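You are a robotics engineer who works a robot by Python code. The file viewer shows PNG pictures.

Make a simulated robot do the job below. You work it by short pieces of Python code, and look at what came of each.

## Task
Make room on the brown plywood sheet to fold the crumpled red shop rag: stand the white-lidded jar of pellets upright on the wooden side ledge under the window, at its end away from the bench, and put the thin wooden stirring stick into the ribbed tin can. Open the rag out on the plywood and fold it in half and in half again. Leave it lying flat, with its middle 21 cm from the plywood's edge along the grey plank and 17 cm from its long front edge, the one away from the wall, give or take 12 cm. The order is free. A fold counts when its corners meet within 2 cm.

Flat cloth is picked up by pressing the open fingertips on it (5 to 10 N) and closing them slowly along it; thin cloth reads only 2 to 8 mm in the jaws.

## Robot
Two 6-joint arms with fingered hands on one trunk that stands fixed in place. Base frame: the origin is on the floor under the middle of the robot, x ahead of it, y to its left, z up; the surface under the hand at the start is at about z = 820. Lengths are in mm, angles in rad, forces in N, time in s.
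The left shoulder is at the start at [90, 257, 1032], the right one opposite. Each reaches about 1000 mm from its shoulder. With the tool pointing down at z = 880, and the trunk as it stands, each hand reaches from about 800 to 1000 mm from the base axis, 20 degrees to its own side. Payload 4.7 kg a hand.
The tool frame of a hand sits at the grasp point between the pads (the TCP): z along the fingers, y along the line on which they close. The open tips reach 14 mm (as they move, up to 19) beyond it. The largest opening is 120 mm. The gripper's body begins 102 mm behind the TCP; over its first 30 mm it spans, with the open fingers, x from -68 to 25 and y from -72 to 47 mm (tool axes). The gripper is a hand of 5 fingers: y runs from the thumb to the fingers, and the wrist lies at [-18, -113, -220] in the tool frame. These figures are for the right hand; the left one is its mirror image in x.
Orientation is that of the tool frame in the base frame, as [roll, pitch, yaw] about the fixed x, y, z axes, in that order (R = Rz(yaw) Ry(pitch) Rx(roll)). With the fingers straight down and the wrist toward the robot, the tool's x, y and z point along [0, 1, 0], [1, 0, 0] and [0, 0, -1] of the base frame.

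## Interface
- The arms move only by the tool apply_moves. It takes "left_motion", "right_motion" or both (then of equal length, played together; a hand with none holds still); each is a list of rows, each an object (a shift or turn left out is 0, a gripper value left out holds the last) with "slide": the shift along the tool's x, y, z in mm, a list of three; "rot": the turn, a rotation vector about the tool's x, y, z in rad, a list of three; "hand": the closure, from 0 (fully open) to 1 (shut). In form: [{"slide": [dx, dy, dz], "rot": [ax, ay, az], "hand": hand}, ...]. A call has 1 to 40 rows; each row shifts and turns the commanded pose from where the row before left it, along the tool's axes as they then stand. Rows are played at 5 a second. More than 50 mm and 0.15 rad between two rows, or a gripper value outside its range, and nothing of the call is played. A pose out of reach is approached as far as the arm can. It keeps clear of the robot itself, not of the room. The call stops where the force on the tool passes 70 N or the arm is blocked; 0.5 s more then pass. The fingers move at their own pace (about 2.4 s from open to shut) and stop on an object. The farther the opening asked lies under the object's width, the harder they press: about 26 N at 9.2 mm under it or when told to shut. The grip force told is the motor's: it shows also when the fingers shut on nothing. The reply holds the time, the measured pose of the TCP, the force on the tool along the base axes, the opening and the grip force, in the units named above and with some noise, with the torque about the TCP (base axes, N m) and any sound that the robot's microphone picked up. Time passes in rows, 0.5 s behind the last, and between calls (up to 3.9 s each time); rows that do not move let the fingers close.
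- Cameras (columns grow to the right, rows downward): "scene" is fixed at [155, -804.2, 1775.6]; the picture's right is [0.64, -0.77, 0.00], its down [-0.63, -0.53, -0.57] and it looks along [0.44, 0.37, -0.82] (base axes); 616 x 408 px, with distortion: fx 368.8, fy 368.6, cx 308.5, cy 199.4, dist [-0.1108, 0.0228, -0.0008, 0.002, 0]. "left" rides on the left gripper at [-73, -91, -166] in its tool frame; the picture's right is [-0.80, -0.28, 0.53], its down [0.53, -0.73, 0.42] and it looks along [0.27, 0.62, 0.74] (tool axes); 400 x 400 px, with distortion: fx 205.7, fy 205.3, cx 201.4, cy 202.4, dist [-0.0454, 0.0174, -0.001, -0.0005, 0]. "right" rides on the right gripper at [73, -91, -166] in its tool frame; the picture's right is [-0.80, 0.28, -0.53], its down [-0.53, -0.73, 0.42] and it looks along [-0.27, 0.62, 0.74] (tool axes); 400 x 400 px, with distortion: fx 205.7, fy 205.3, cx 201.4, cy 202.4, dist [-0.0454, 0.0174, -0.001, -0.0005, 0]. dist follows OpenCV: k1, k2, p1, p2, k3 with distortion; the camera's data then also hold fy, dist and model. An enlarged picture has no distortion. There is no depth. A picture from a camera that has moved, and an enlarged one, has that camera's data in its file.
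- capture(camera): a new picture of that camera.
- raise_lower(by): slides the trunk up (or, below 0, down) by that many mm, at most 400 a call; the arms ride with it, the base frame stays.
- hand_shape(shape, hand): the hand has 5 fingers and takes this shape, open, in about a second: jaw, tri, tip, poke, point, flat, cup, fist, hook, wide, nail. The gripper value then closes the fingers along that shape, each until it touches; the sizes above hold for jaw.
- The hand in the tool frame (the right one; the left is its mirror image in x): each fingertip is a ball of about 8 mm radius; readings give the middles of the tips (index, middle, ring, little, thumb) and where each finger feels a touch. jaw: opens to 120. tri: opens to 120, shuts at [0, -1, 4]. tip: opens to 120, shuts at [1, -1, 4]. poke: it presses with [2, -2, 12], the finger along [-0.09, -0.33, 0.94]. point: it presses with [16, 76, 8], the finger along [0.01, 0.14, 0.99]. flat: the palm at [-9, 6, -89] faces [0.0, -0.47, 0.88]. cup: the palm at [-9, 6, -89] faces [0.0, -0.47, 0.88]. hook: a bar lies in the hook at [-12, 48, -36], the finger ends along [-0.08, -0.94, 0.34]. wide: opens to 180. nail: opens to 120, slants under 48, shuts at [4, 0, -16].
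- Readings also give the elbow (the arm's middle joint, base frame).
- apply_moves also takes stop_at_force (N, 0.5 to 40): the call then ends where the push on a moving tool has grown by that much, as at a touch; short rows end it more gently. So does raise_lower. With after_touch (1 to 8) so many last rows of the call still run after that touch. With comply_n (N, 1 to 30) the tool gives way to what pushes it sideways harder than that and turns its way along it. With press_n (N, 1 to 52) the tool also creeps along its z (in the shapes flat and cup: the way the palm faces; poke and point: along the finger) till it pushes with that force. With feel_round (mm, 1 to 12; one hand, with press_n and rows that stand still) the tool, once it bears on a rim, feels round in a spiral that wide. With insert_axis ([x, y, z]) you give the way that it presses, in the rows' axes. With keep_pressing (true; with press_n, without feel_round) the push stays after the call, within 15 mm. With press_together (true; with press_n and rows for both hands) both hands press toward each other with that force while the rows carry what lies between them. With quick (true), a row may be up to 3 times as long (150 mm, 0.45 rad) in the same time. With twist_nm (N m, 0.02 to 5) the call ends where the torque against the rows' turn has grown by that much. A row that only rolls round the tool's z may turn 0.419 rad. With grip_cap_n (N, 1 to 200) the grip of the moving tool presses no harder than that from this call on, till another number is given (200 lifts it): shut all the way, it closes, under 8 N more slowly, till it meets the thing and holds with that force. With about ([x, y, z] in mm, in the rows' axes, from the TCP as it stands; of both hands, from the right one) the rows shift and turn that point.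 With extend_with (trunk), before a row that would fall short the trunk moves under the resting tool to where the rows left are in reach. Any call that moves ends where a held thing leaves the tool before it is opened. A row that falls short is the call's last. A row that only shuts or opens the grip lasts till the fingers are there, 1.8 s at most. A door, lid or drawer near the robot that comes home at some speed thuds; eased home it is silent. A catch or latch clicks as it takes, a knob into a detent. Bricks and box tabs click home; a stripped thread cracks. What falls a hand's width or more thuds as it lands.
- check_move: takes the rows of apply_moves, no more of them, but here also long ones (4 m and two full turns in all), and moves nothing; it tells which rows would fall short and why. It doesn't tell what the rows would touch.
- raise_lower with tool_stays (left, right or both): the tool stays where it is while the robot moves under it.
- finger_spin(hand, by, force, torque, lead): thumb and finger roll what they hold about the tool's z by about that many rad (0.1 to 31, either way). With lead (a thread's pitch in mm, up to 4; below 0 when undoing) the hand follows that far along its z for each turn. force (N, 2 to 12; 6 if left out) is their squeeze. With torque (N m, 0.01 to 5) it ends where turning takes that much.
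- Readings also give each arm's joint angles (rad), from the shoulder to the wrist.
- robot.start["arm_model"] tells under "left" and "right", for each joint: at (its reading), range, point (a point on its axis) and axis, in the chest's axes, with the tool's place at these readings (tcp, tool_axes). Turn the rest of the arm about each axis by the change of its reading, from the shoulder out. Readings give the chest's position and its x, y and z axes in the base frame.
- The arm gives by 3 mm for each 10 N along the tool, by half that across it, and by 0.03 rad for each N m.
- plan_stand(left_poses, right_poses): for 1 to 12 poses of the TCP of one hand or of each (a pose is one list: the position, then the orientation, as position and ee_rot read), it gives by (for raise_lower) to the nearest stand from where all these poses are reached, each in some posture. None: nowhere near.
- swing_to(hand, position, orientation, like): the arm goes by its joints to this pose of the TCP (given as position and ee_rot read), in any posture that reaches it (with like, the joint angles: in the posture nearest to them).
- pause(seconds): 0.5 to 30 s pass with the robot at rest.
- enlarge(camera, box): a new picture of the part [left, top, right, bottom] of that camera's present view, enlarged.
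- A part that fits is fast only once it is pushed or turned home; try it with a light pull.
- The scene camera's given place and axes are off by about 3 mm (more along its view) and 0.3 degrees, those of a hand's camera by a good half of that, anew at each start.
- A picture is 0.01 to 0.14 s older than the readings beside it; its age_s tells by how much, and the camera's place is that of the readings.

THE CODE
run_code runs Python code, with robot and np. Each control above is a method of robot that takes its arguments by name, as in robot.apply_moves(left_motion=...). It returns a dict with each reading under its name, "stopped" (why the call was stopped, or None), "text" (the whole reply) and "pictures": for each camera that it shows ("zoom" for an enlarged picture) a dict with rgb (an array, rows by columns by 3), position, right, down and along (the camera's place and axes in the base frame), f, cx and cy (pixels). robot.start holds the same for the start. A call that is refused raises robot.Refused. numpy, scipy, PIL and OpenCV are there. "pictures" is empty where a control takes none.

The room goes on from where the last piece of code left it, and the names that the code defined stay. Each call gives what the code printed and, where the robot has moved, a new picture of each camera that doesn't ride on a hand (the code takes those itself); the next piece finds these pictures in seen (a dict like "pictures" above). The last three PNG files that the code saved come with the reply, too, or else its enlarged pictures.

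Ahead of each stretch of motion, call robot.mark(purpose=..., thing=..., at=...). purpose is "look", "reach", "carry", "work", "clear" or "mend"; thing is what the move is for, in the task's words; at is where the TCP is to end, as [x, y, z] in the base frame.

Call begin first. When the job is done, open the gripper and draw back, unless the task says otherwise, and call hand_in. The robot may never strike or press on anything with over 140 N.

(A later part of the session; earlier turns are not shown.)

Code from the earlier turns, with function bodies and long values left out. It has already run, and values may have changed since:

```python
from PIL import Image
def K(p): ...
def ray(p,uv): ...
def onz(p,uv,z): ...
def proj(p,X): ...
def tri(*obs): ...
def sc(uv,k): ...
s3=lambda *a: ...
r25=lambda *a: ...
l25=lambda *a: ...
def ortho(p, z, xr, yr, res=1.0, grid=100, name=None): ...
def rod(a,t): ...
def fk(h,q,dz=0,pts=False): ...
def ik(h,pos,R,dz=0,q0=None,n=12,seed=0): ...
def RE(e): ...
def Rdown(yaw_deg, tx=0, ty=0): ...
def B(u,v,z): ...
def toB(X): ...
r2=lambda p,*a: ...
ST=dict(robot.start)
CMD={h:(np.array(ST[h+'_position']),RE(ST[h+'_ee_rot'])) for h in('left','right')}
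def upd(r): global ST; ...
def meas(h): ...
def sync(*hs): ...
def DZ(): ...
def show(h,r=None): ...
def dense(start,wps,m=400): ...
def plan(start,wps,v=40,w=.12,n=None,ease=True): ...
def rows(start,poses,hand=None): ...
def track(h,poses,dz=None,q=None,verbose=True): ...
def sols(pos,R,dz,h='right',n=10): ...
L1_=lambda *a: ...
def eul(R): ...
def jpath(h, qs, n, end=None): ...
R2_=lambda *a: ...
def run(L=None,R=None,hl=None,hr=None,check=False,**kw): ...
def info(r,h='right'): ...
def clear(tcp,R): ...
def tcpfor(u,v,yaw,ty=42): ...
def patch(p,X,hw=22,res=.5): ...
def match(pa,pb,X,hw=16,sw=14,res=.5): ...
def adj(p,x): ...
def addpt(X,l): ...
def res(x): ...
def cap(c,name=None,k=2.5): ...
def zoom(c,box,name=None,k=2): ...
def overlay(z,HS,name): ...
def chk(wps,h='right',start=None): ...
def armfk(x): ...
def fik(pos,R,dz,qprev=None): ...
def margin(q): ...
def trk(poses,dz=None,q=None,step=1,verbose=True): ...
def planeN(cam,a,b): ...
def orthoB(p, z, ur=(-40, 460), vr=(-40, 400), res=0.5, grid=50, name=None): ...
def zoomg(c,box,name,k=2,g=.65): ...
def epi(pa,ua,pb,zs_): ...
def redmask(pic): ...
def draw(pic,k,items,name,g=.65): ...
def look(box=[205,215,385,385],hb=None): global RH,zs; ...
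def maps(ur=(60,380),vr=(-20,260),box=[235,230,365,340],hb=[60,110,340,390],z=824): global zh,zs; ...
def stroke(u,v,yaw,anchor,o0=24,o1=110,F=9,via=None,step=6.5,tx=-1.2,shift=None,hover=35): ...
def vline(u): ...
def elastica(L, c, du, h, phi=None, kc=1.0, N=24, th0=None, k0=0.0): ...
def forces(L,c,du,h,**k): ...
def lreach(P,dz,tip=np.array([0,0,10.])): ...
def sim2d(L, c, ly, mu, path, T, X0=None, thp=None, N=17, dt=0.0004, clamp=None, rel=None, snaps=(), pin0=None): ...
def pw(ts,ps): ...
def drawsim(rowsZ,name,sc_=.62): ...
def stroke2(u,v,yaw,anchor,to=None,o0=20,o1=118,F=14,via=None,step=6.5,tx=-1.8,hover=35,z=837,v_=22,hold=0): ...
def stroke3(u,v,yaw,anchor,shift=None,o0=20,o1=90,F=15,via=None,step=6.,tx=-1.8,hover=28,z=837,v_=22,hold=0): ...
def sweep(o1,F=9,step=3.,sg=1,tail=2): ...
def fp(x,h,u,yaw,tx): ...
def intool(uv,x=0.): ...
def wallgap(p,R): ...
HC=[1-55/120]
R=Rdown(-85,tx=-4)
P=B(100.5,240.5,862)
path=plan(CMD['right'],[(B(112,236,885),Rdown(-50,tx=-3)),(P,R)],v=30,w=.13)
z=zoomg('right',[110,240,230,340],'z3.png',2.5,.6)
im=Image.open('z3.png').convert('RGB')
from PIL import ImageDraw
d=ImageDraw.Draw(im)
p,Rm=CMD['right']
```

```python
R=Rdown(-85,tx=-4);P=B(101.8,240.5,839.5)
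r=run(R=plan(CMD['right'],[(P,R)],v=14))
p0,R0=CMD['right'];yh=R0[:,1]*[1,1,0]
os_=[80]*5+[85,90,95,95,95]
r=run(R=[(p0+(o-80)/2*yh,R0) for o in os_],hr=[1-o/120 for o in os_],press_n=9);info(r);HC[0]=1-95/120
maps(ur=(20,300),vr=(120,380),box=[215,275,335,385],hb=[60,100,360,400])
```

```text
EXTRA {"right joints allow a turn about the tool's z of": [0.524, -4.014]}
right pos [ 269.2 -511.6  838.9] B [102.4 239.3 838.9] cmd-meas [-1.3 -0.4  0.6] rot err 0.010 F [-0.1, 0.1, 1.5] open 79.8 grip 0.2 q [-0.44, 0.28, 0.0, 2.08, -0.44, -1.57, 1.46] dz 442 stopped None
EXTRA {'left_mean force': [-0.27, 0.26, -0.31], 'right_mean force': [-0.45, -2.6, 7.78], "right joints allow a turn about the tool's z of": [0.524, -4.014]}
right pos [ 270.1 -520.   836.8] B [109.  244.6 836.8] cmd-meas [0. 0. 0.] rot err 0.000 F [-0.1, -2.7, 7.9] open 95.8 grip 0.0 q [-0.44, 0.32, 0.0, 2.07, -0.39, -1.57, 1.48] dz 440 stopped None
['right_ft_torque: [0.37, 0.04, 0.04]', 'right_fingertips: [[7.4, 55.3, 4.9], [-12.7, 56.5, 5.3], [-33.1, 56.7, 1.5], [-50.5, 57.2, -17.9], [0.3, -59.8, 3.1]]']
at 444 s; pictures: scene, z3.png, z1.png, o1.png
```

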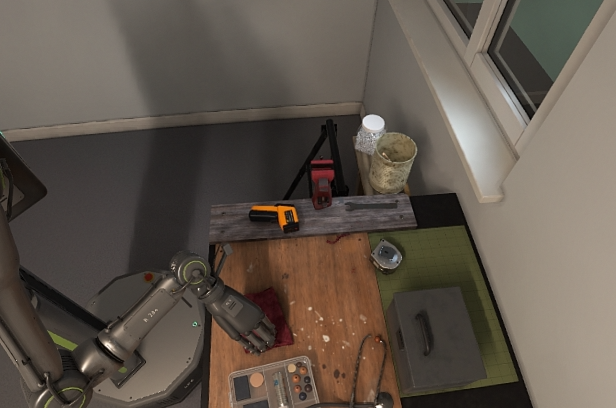

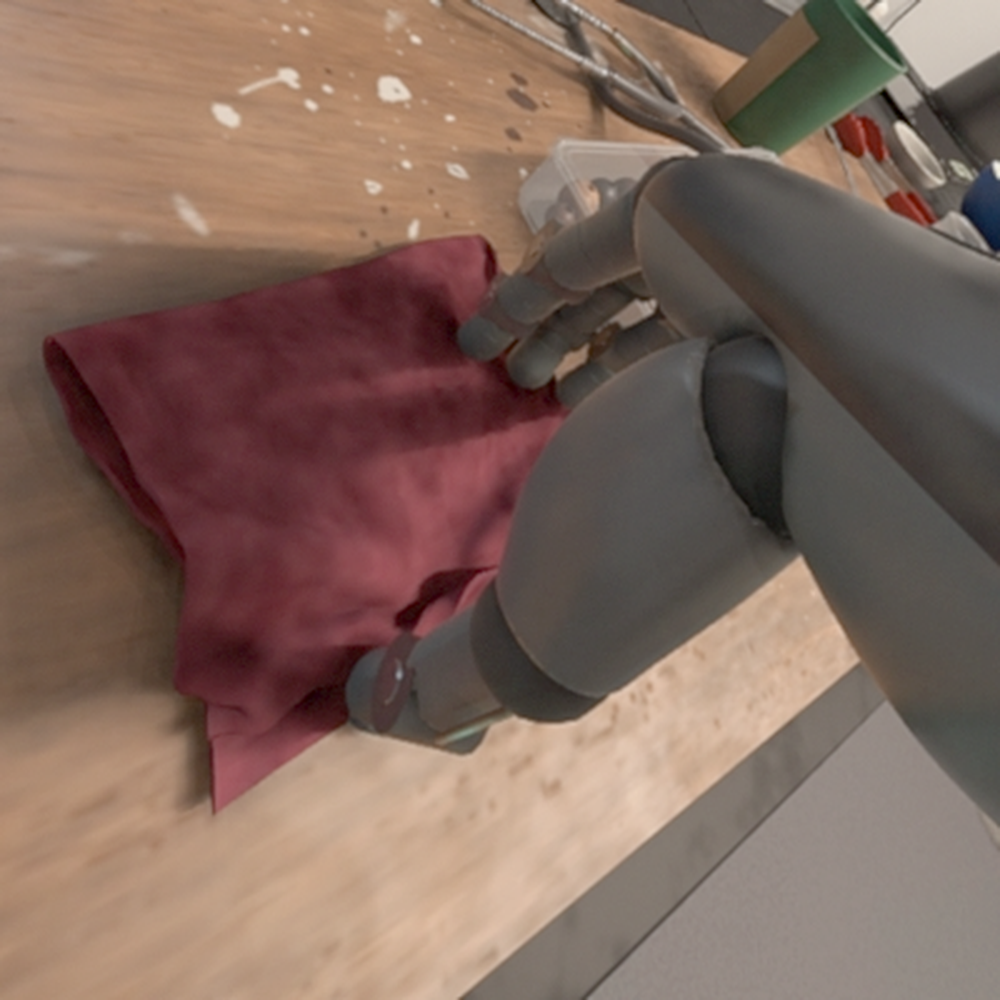

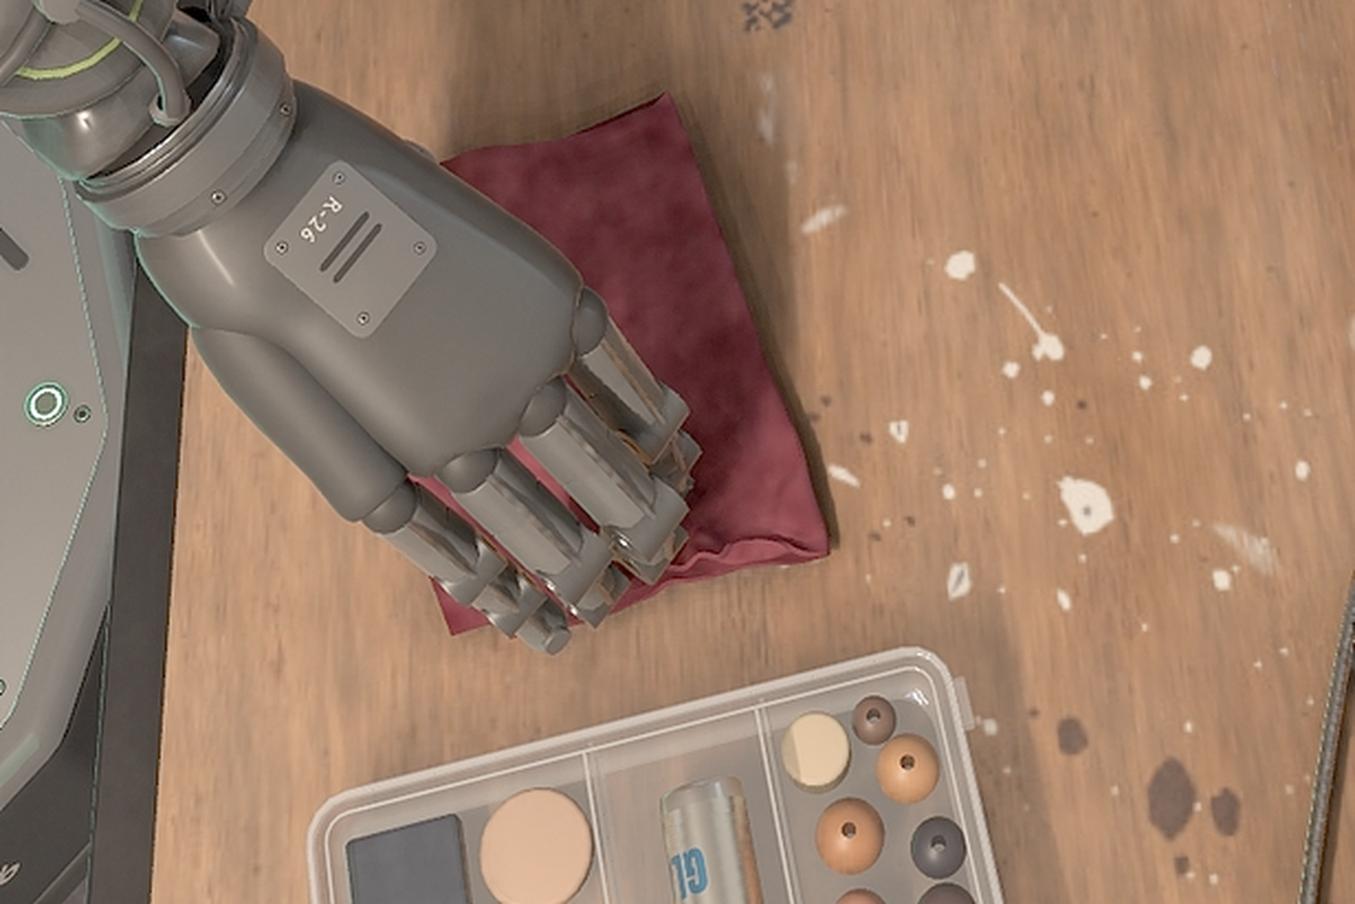

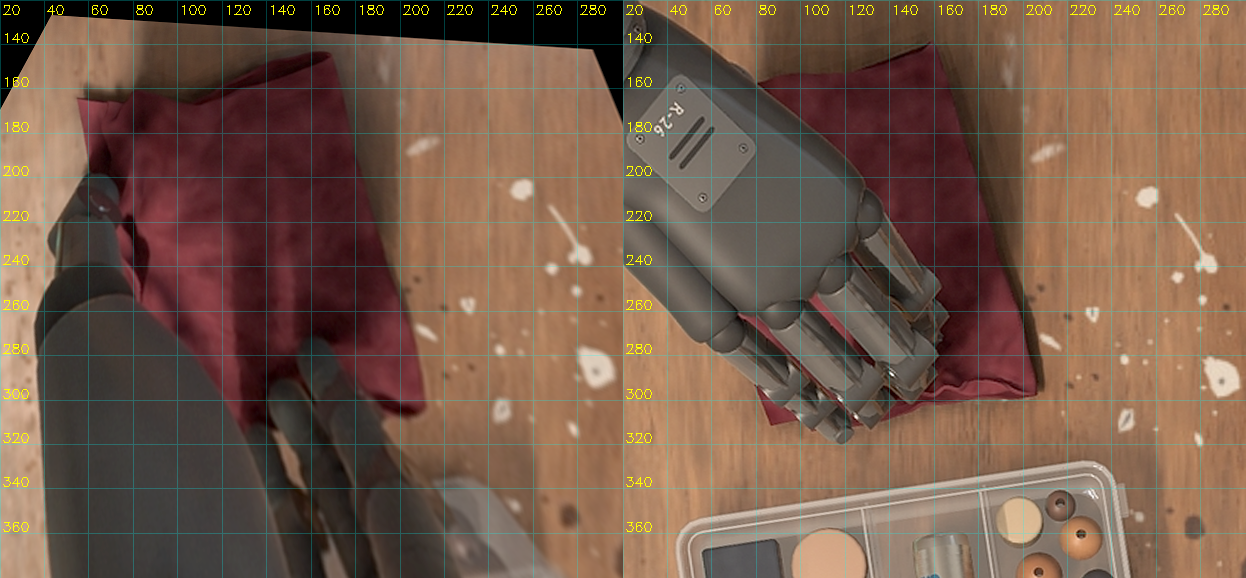

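```python
z=zoomg('right',[110,240,230,350],'z3.png',2.5,.6)
z2=zoomg('scene',[235,325,300,365],'z1.png',2.,.6)
print(r['text'])
```

```text
t: 443.5
left_position: [698.6, -122.3, 1642.7]
left_ee_rot: [-3.141, -0.003, 1.572]
left_force: [0.5, -0.2, 1.3]
left_mean force: [-0.27, 0.26, -0.31]
left_ft_torque: [0.01, -0.02, 0.01]
left_opening: 119.5
left_grasp_force: 0.1
left_shape: jaw
left_fingertips: [[-7.0, 68.3, 4.0], [12.7, 67.6, 5.2], [33.5, 69.1, 0.0], [50.8, 66.8, -21.8], [0.5, -69.4, 3.3]]
left_joint angles: [2.002, -0.038, 0.0, 0.756, 0.162, -2.021, 0.586]
left_elbow: [443.8, 63.6, 1618.8]
right_position: [270.1, -520.0, 836.8]
right_ee_rot: [3.078, 0.004, 0.098]
right_force: [-0.1, -2.7, 7.9]
right_mean force: [-0.45, -2.6, 7.78]
right_ft_torque: [0.37, 0.04, 0.04]
right_opening: 95.8
right_grasp_force: 0.0
right_shape: jaw
right_fingertips: [[7.4, 55.3, 4.9], [-12.7, 56.5, 5.3], [-33.1, 56.7, 1.5], [-50.5, 57.2, -17.9], [0.3, -59.8, 3.1]]
right_joint angles: [-0.435, 0.316, 0.0, 2.066, -0.394, -1.566, 1.48]
right_elbow: [-87.9, -392.0, 1064.4]
right joints allow a turn about the tool's z of: [0.524, -4.014]
trunk travel left (down, up): [-919.0, 21.0]
chest position: [4.7, -1.9, 1441.2]
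chest axes: [[1.0, 0.0, -0.0025], [0.0, 1.0, 0.0019], [0.0025, -0.0019, 1.0]]
at 444 s; pictures: z3.png, z1.png
```

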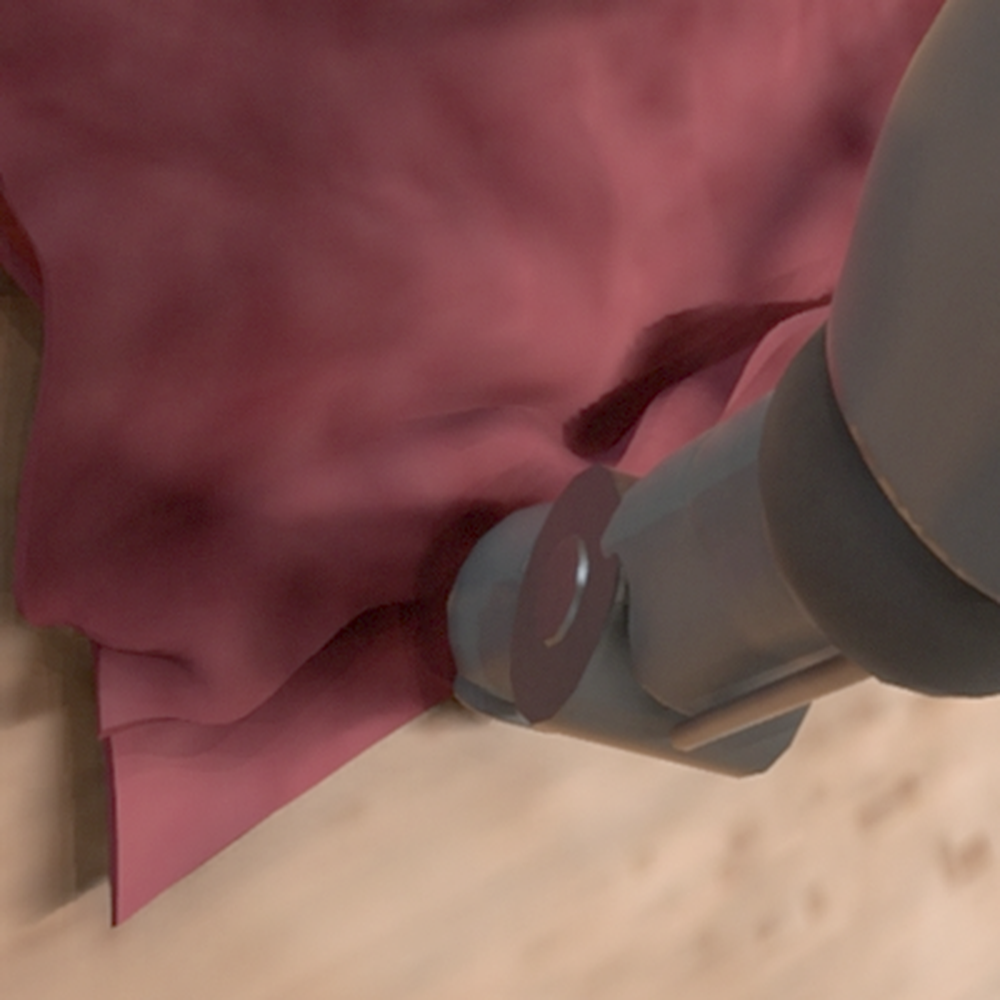

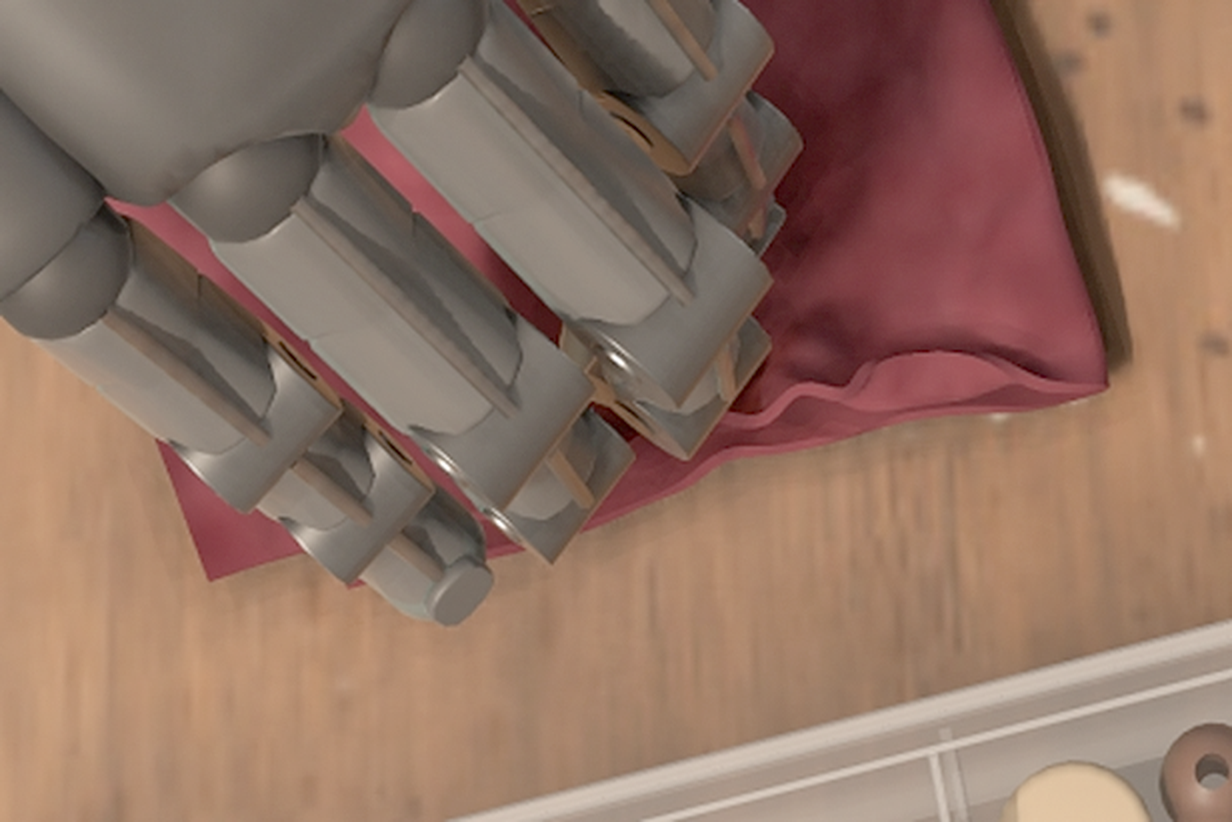

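```python
print([toB(onz(z2,np.array(q)/2,823)) for q in[(210,580),(350,588)]])
p0,R0=CMD['right'];t=np.array([0.3,-59.8,3.1]);T=p0+R0@t
R1=Rdown(-85,tx=-1.6);p1=T-R1@t
ps=plan((p0,R0),[(p1,R1)],n=3)+[(p1,R1)]
r=run(R=ps,press_n=9);info(r)
r=sweep(105,F=9,step=5,sg=1)
maps(ur=(20,300),vr=(120,380),box=[215,275,335,385],hb=[60,100,360,400])
```

```text
[array([ 86.6, 311.1, 823. ]), array([105.1, 313.8, 823. ])]
EXTRA {"right joints allow a turn about the tool's z of": [0.524, -4.014]}
right pos [ 270.  -519.4  835.1] B [108.5 244.2 835.1] cmd-meas [0. 0. 0.] rot err 0.000 F [-1.1, -1.2, 5.5] open 94.9 grip 0.0 q [-0.43, 0.34, 0.0, 2.06, -0.34, -1.58, 1.51] dz 440 stopped None
['right_ft_torque: [0.19, 0.02, 0.1]', 'right_fingertips: [[7.2, 56.3, 4.6], [-12.7, 56.5, 5.3], [-33.1, 56.7, 1.5], [-50.5, 57.2, -17.9], [0.3, -59.8, 3.1]]']
EXTRA {'left_mean force': [0.39, 0.21, -0.24], 'right_mean force': [-0.18, -0.4, 8.99], "right joints allow a turn about the tool's z of": [0.524, -4.014]}
right pos [ 271.5 -524.3  835.1] B [113.  246.6 835.1] cmd-meas [0. 0. 0.] rot err 0.000 F [-0.2, 0.2, 8.3] open 106.6 grip 0.0 q [-0.43, 0.36, 0.0, 2.06, -0.32, -1.58, 1.52] dz 440 stopped None
['right_ft_torque: [0.37, 0.05, 0.02]', 'right_fingertips: [[7.3, 61.0, 4.4], [-12.8, 60.8, 4.7], [-33.3, 60.9, -0.4], [-51.2, 60.6, -19.4], [0.8, -61.3, 3.4]]']
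at 446 s; pictures: scene, z3.png, z1.png, o1.png
```

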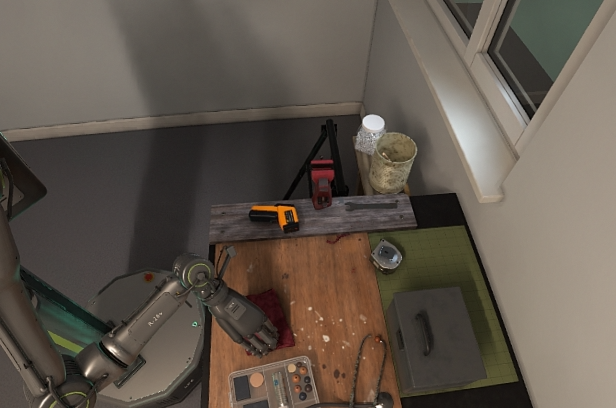

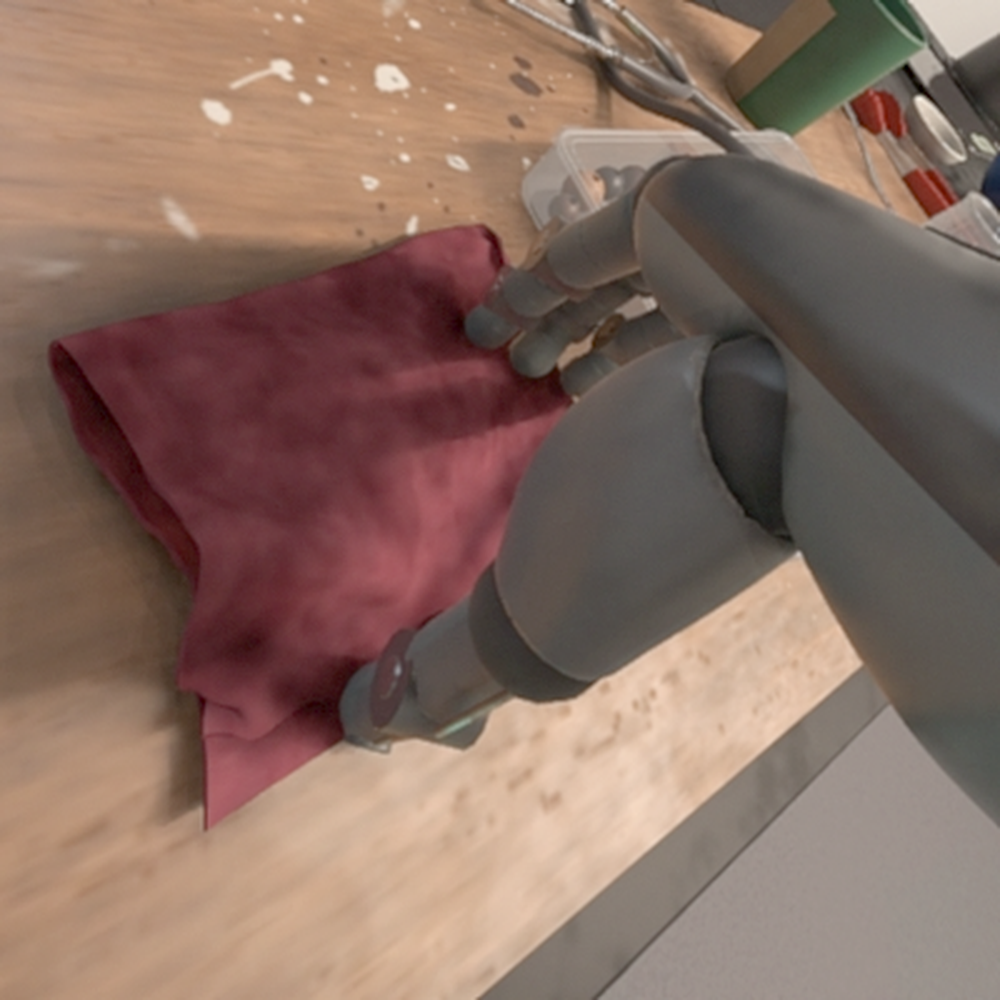

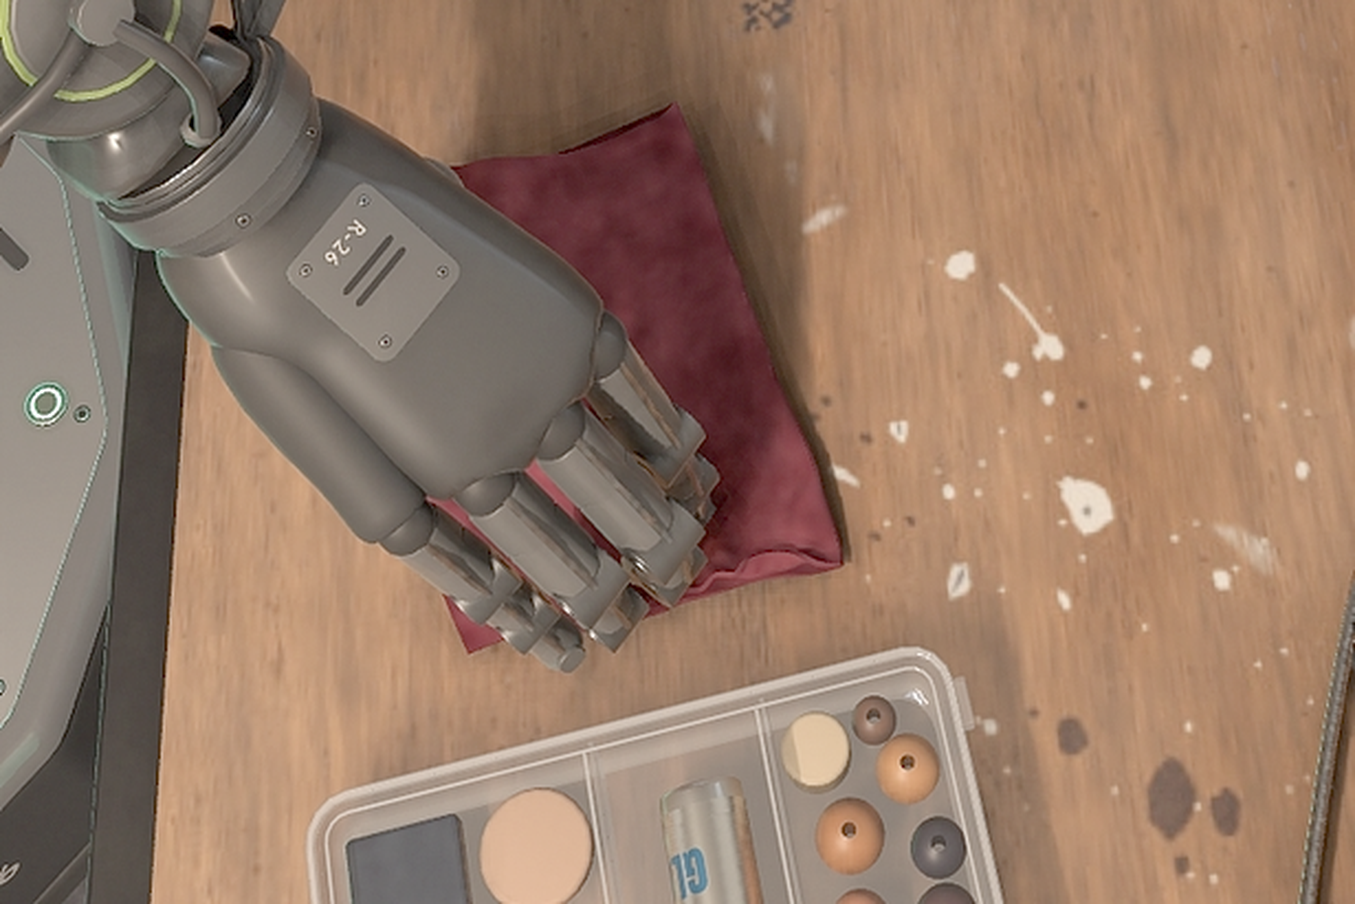

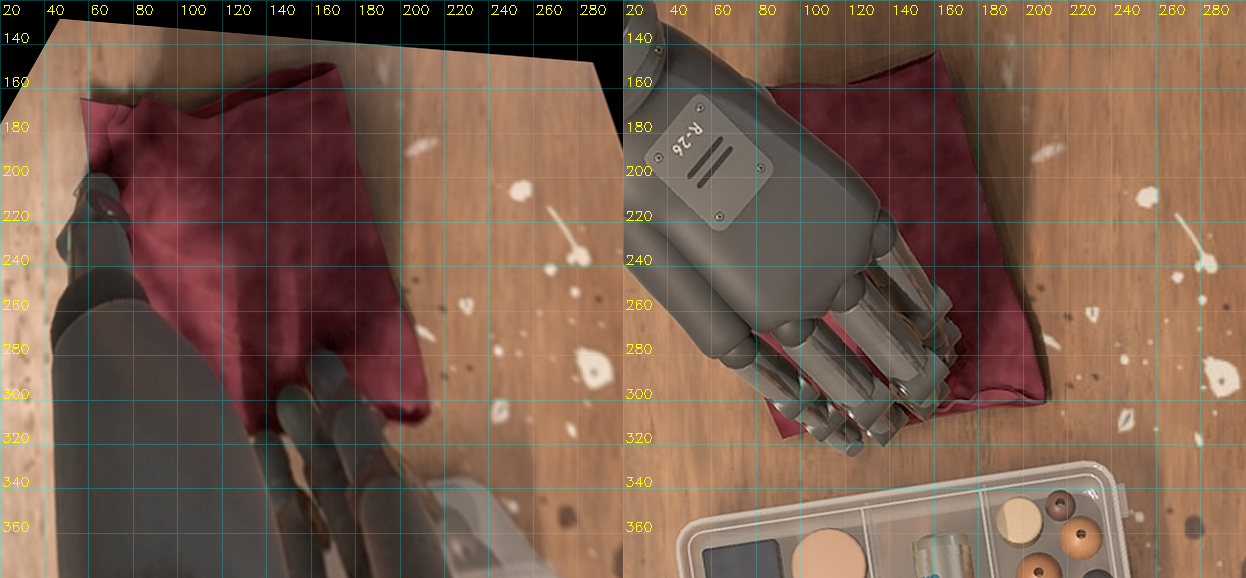

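```python
z=zoomg('right',[110,240,230,350],'z3.png',2.5,.6)
z2=zoomg('scene',[235,325,300,365],'z1.png',2.,.6)
```

```text
at 446 s; pictures: z3.png, z1.png
```

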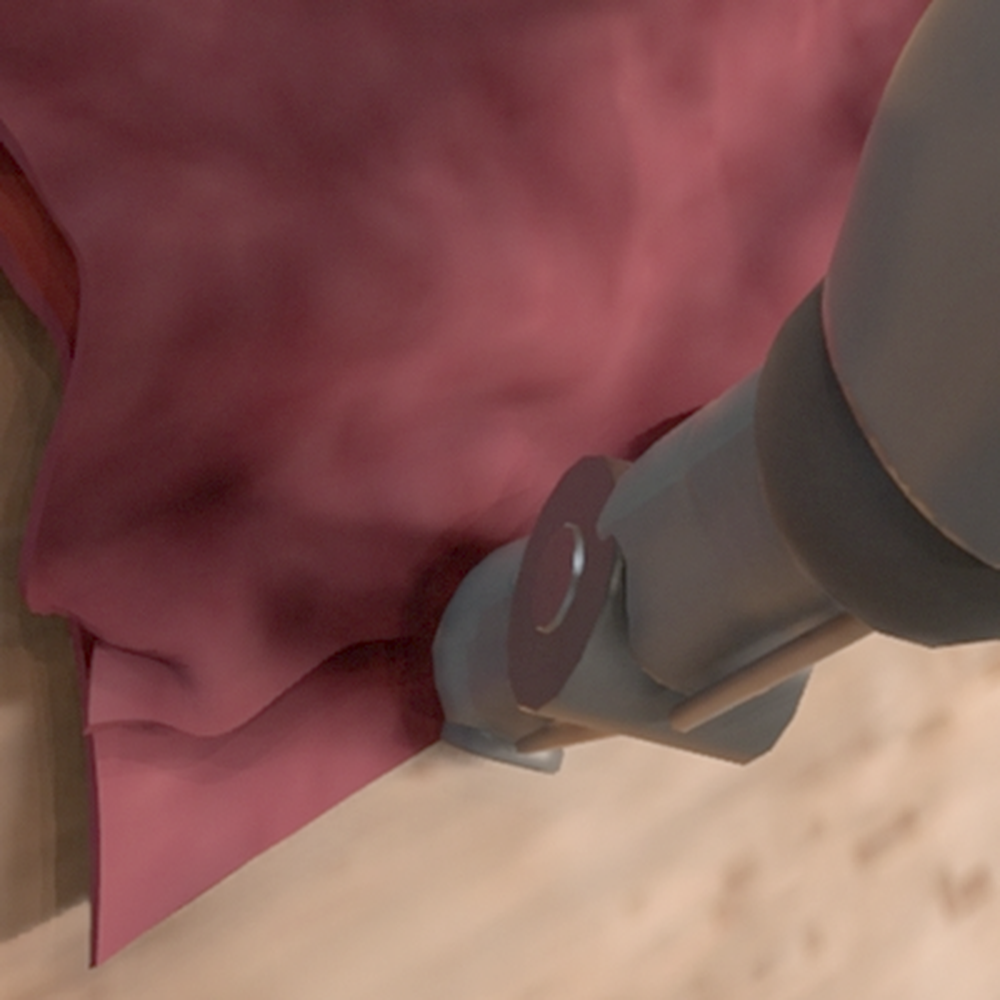

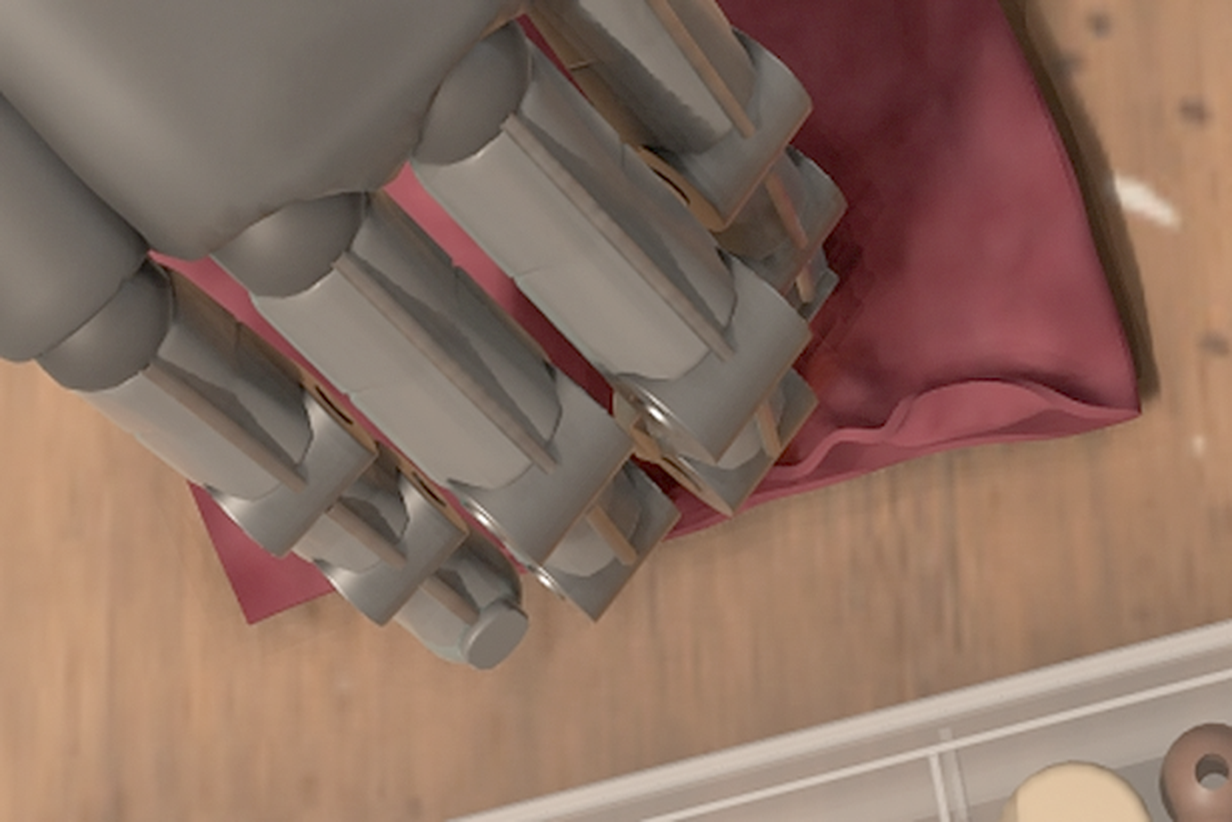

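```python
r=sweep(118,F=9,step=6,sg=1,tail=3)
z=zoomg('right',[60,100,360,400],'z3.png',2.5,.6)
z2=zoomg('scene',[235,325,300,365],'z2.png',2.,.6)
zs=zoomg('scene',[215,275,335,385],'z1.png',2.,.6)
```

```text
EXTRA {'left_mean force': [-0.01, -0.15, -0.09], 'right_mean force': [-0.13, -0.82, 6.29], "right joints allow a turn about the tool's z of": [0.698, -4.014]}
right pos [ 271.  -529.7  833.7] B [116.5 250.8 833.7] cmd-meas [0. 0. 0.] rot err 0.000 F [-0.1, 1.5, 8.2] open 110.9 grip 0.0 q [-0.43, 0.37, 0.0, 2.05, -0.31, -1.57, 1.52] dz 442 stopped None
['right_ft_torque: [0.24, 0.02, 0.04]', 'right_fingertips: [[7.2, 65.2, 4.6], [-12.8, 68.7, 5.2], [-32.9, 66.7, 1.6], [-51.5, 66.1, -22.1], [0.6, -69.1, 2.6]]']
at 451 s; pictures: scene, z3.png, z2.png, z1.png
```

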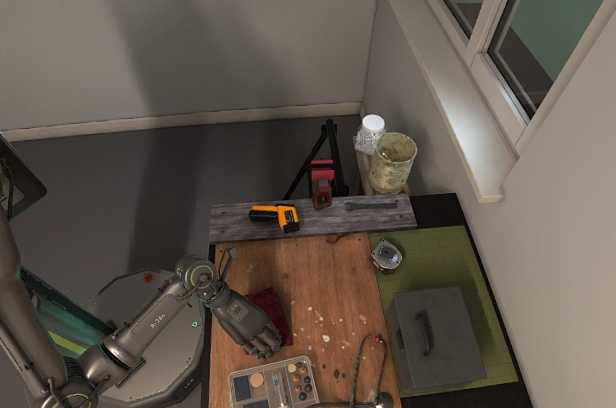

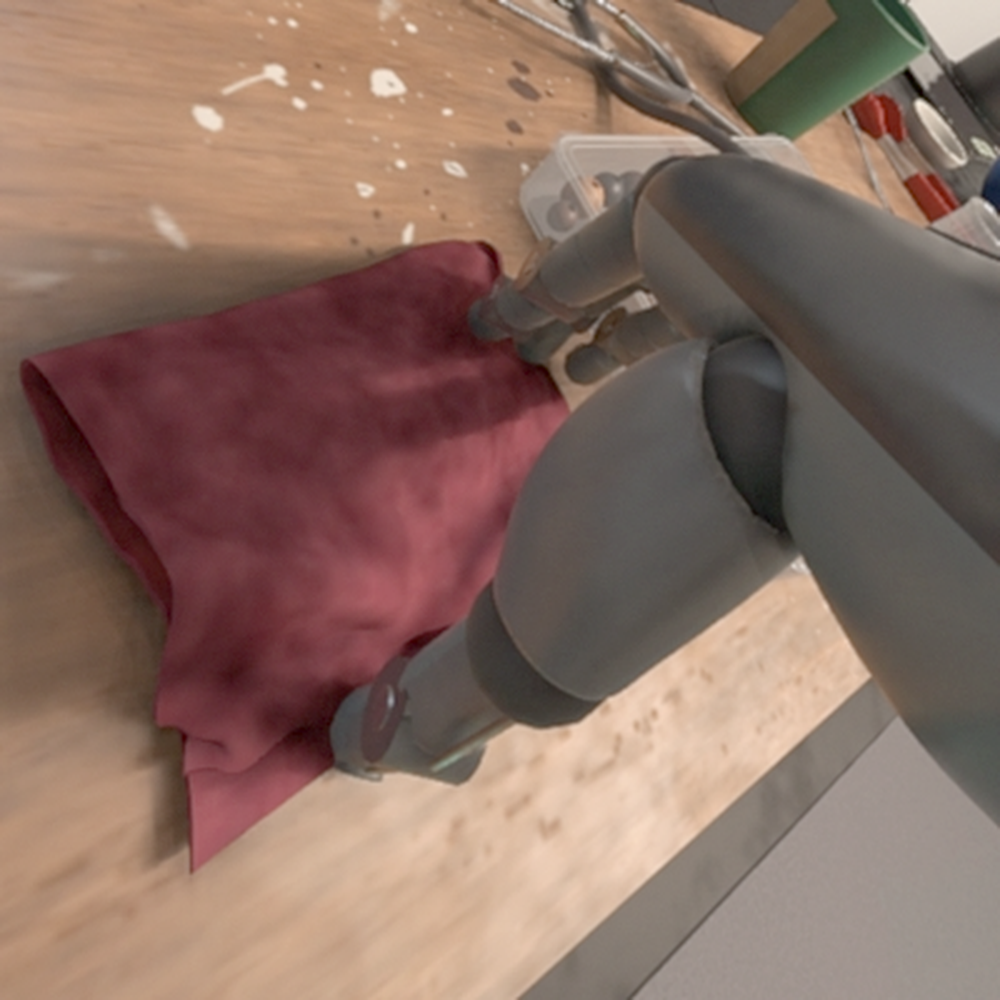

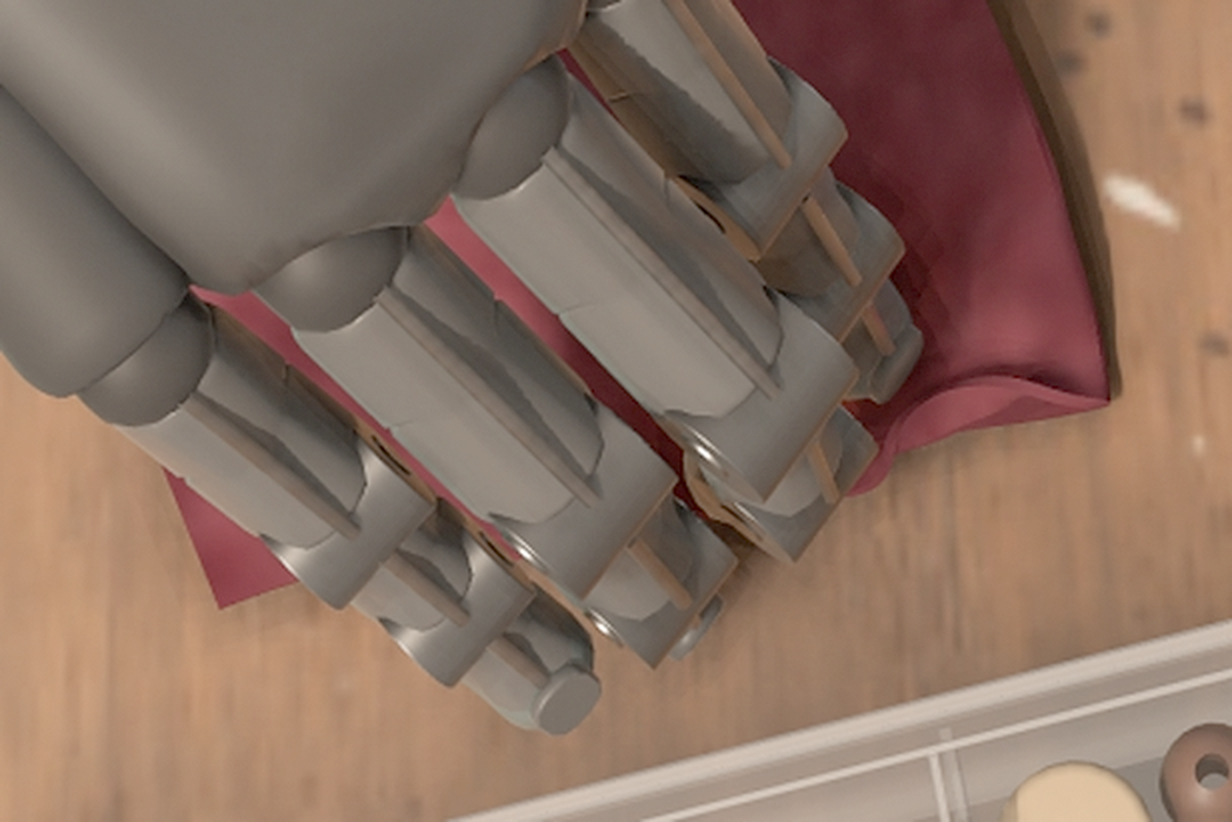

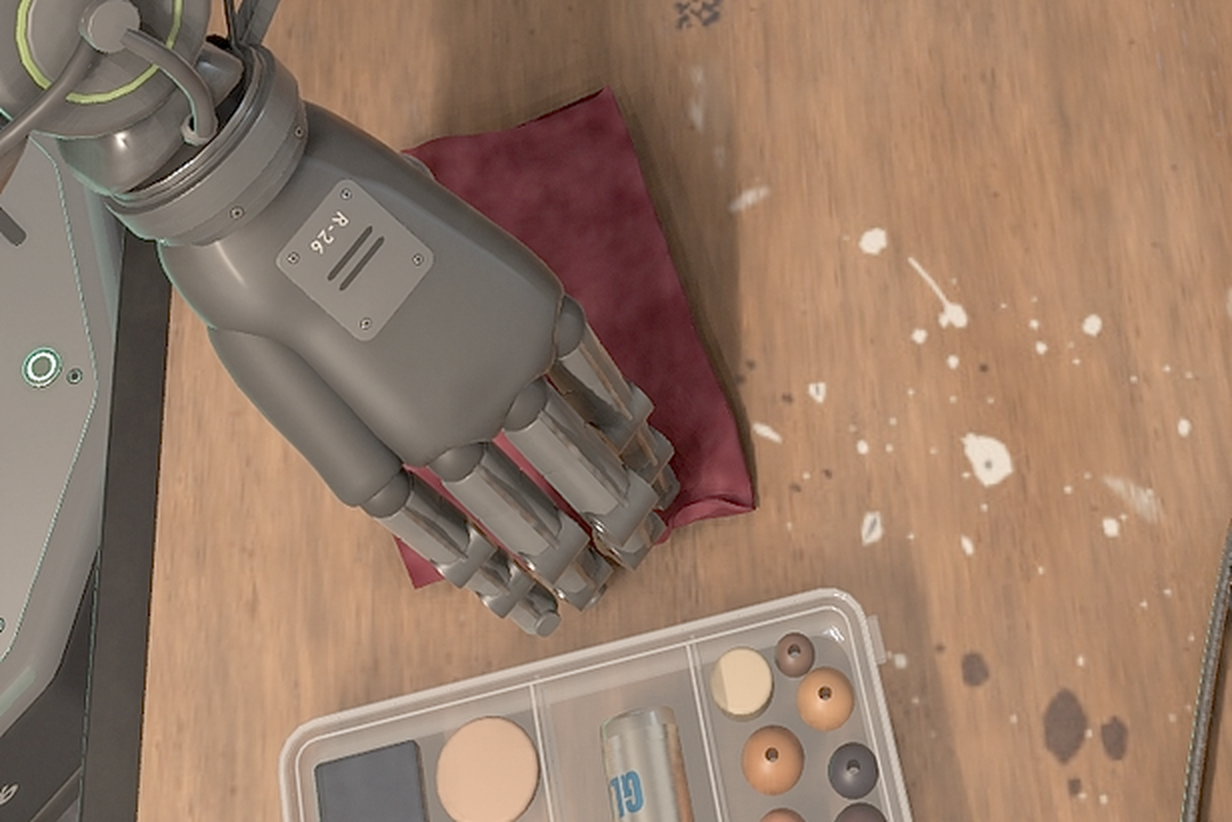

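```python
robot.mark(purpose='clear',thing='red shop rag',at=[float(x) for x in B(120,235,900)])
p0,R0=CMD['right']
path=plan((p0,R0),[(p0+[0,0,35],R0),(B(122,232,900),Rdown(-45))],v=22,w=.12)
r=run(R=path);sync('right')
maps(ur=(20,300),vr=(120,380),box=[215,275,335,385],hb=[60,100,360,400])
z2=zoomg('scene',[235,325,300,365],'z2.png',2.,.6)
```

```text
EXTRA {"right joints allow a turn about the tool's z of": [0.873, -3.142]}
right pos [ 287.9 -521.2  896.5] B [122.4 232.9 896.5] cmd-meas [0.3 0.9 3.5] rot err 0.010 F [0.4, -0.2, 0.7] open 114.6 grip 0.0 q [-0.56, 0.62, 0.0, 2.23, -0.01, -1.25, 1.08] dz 441 stopped None
at 454 s; pictures: scene, z1.png, o1.png, z2.png
```

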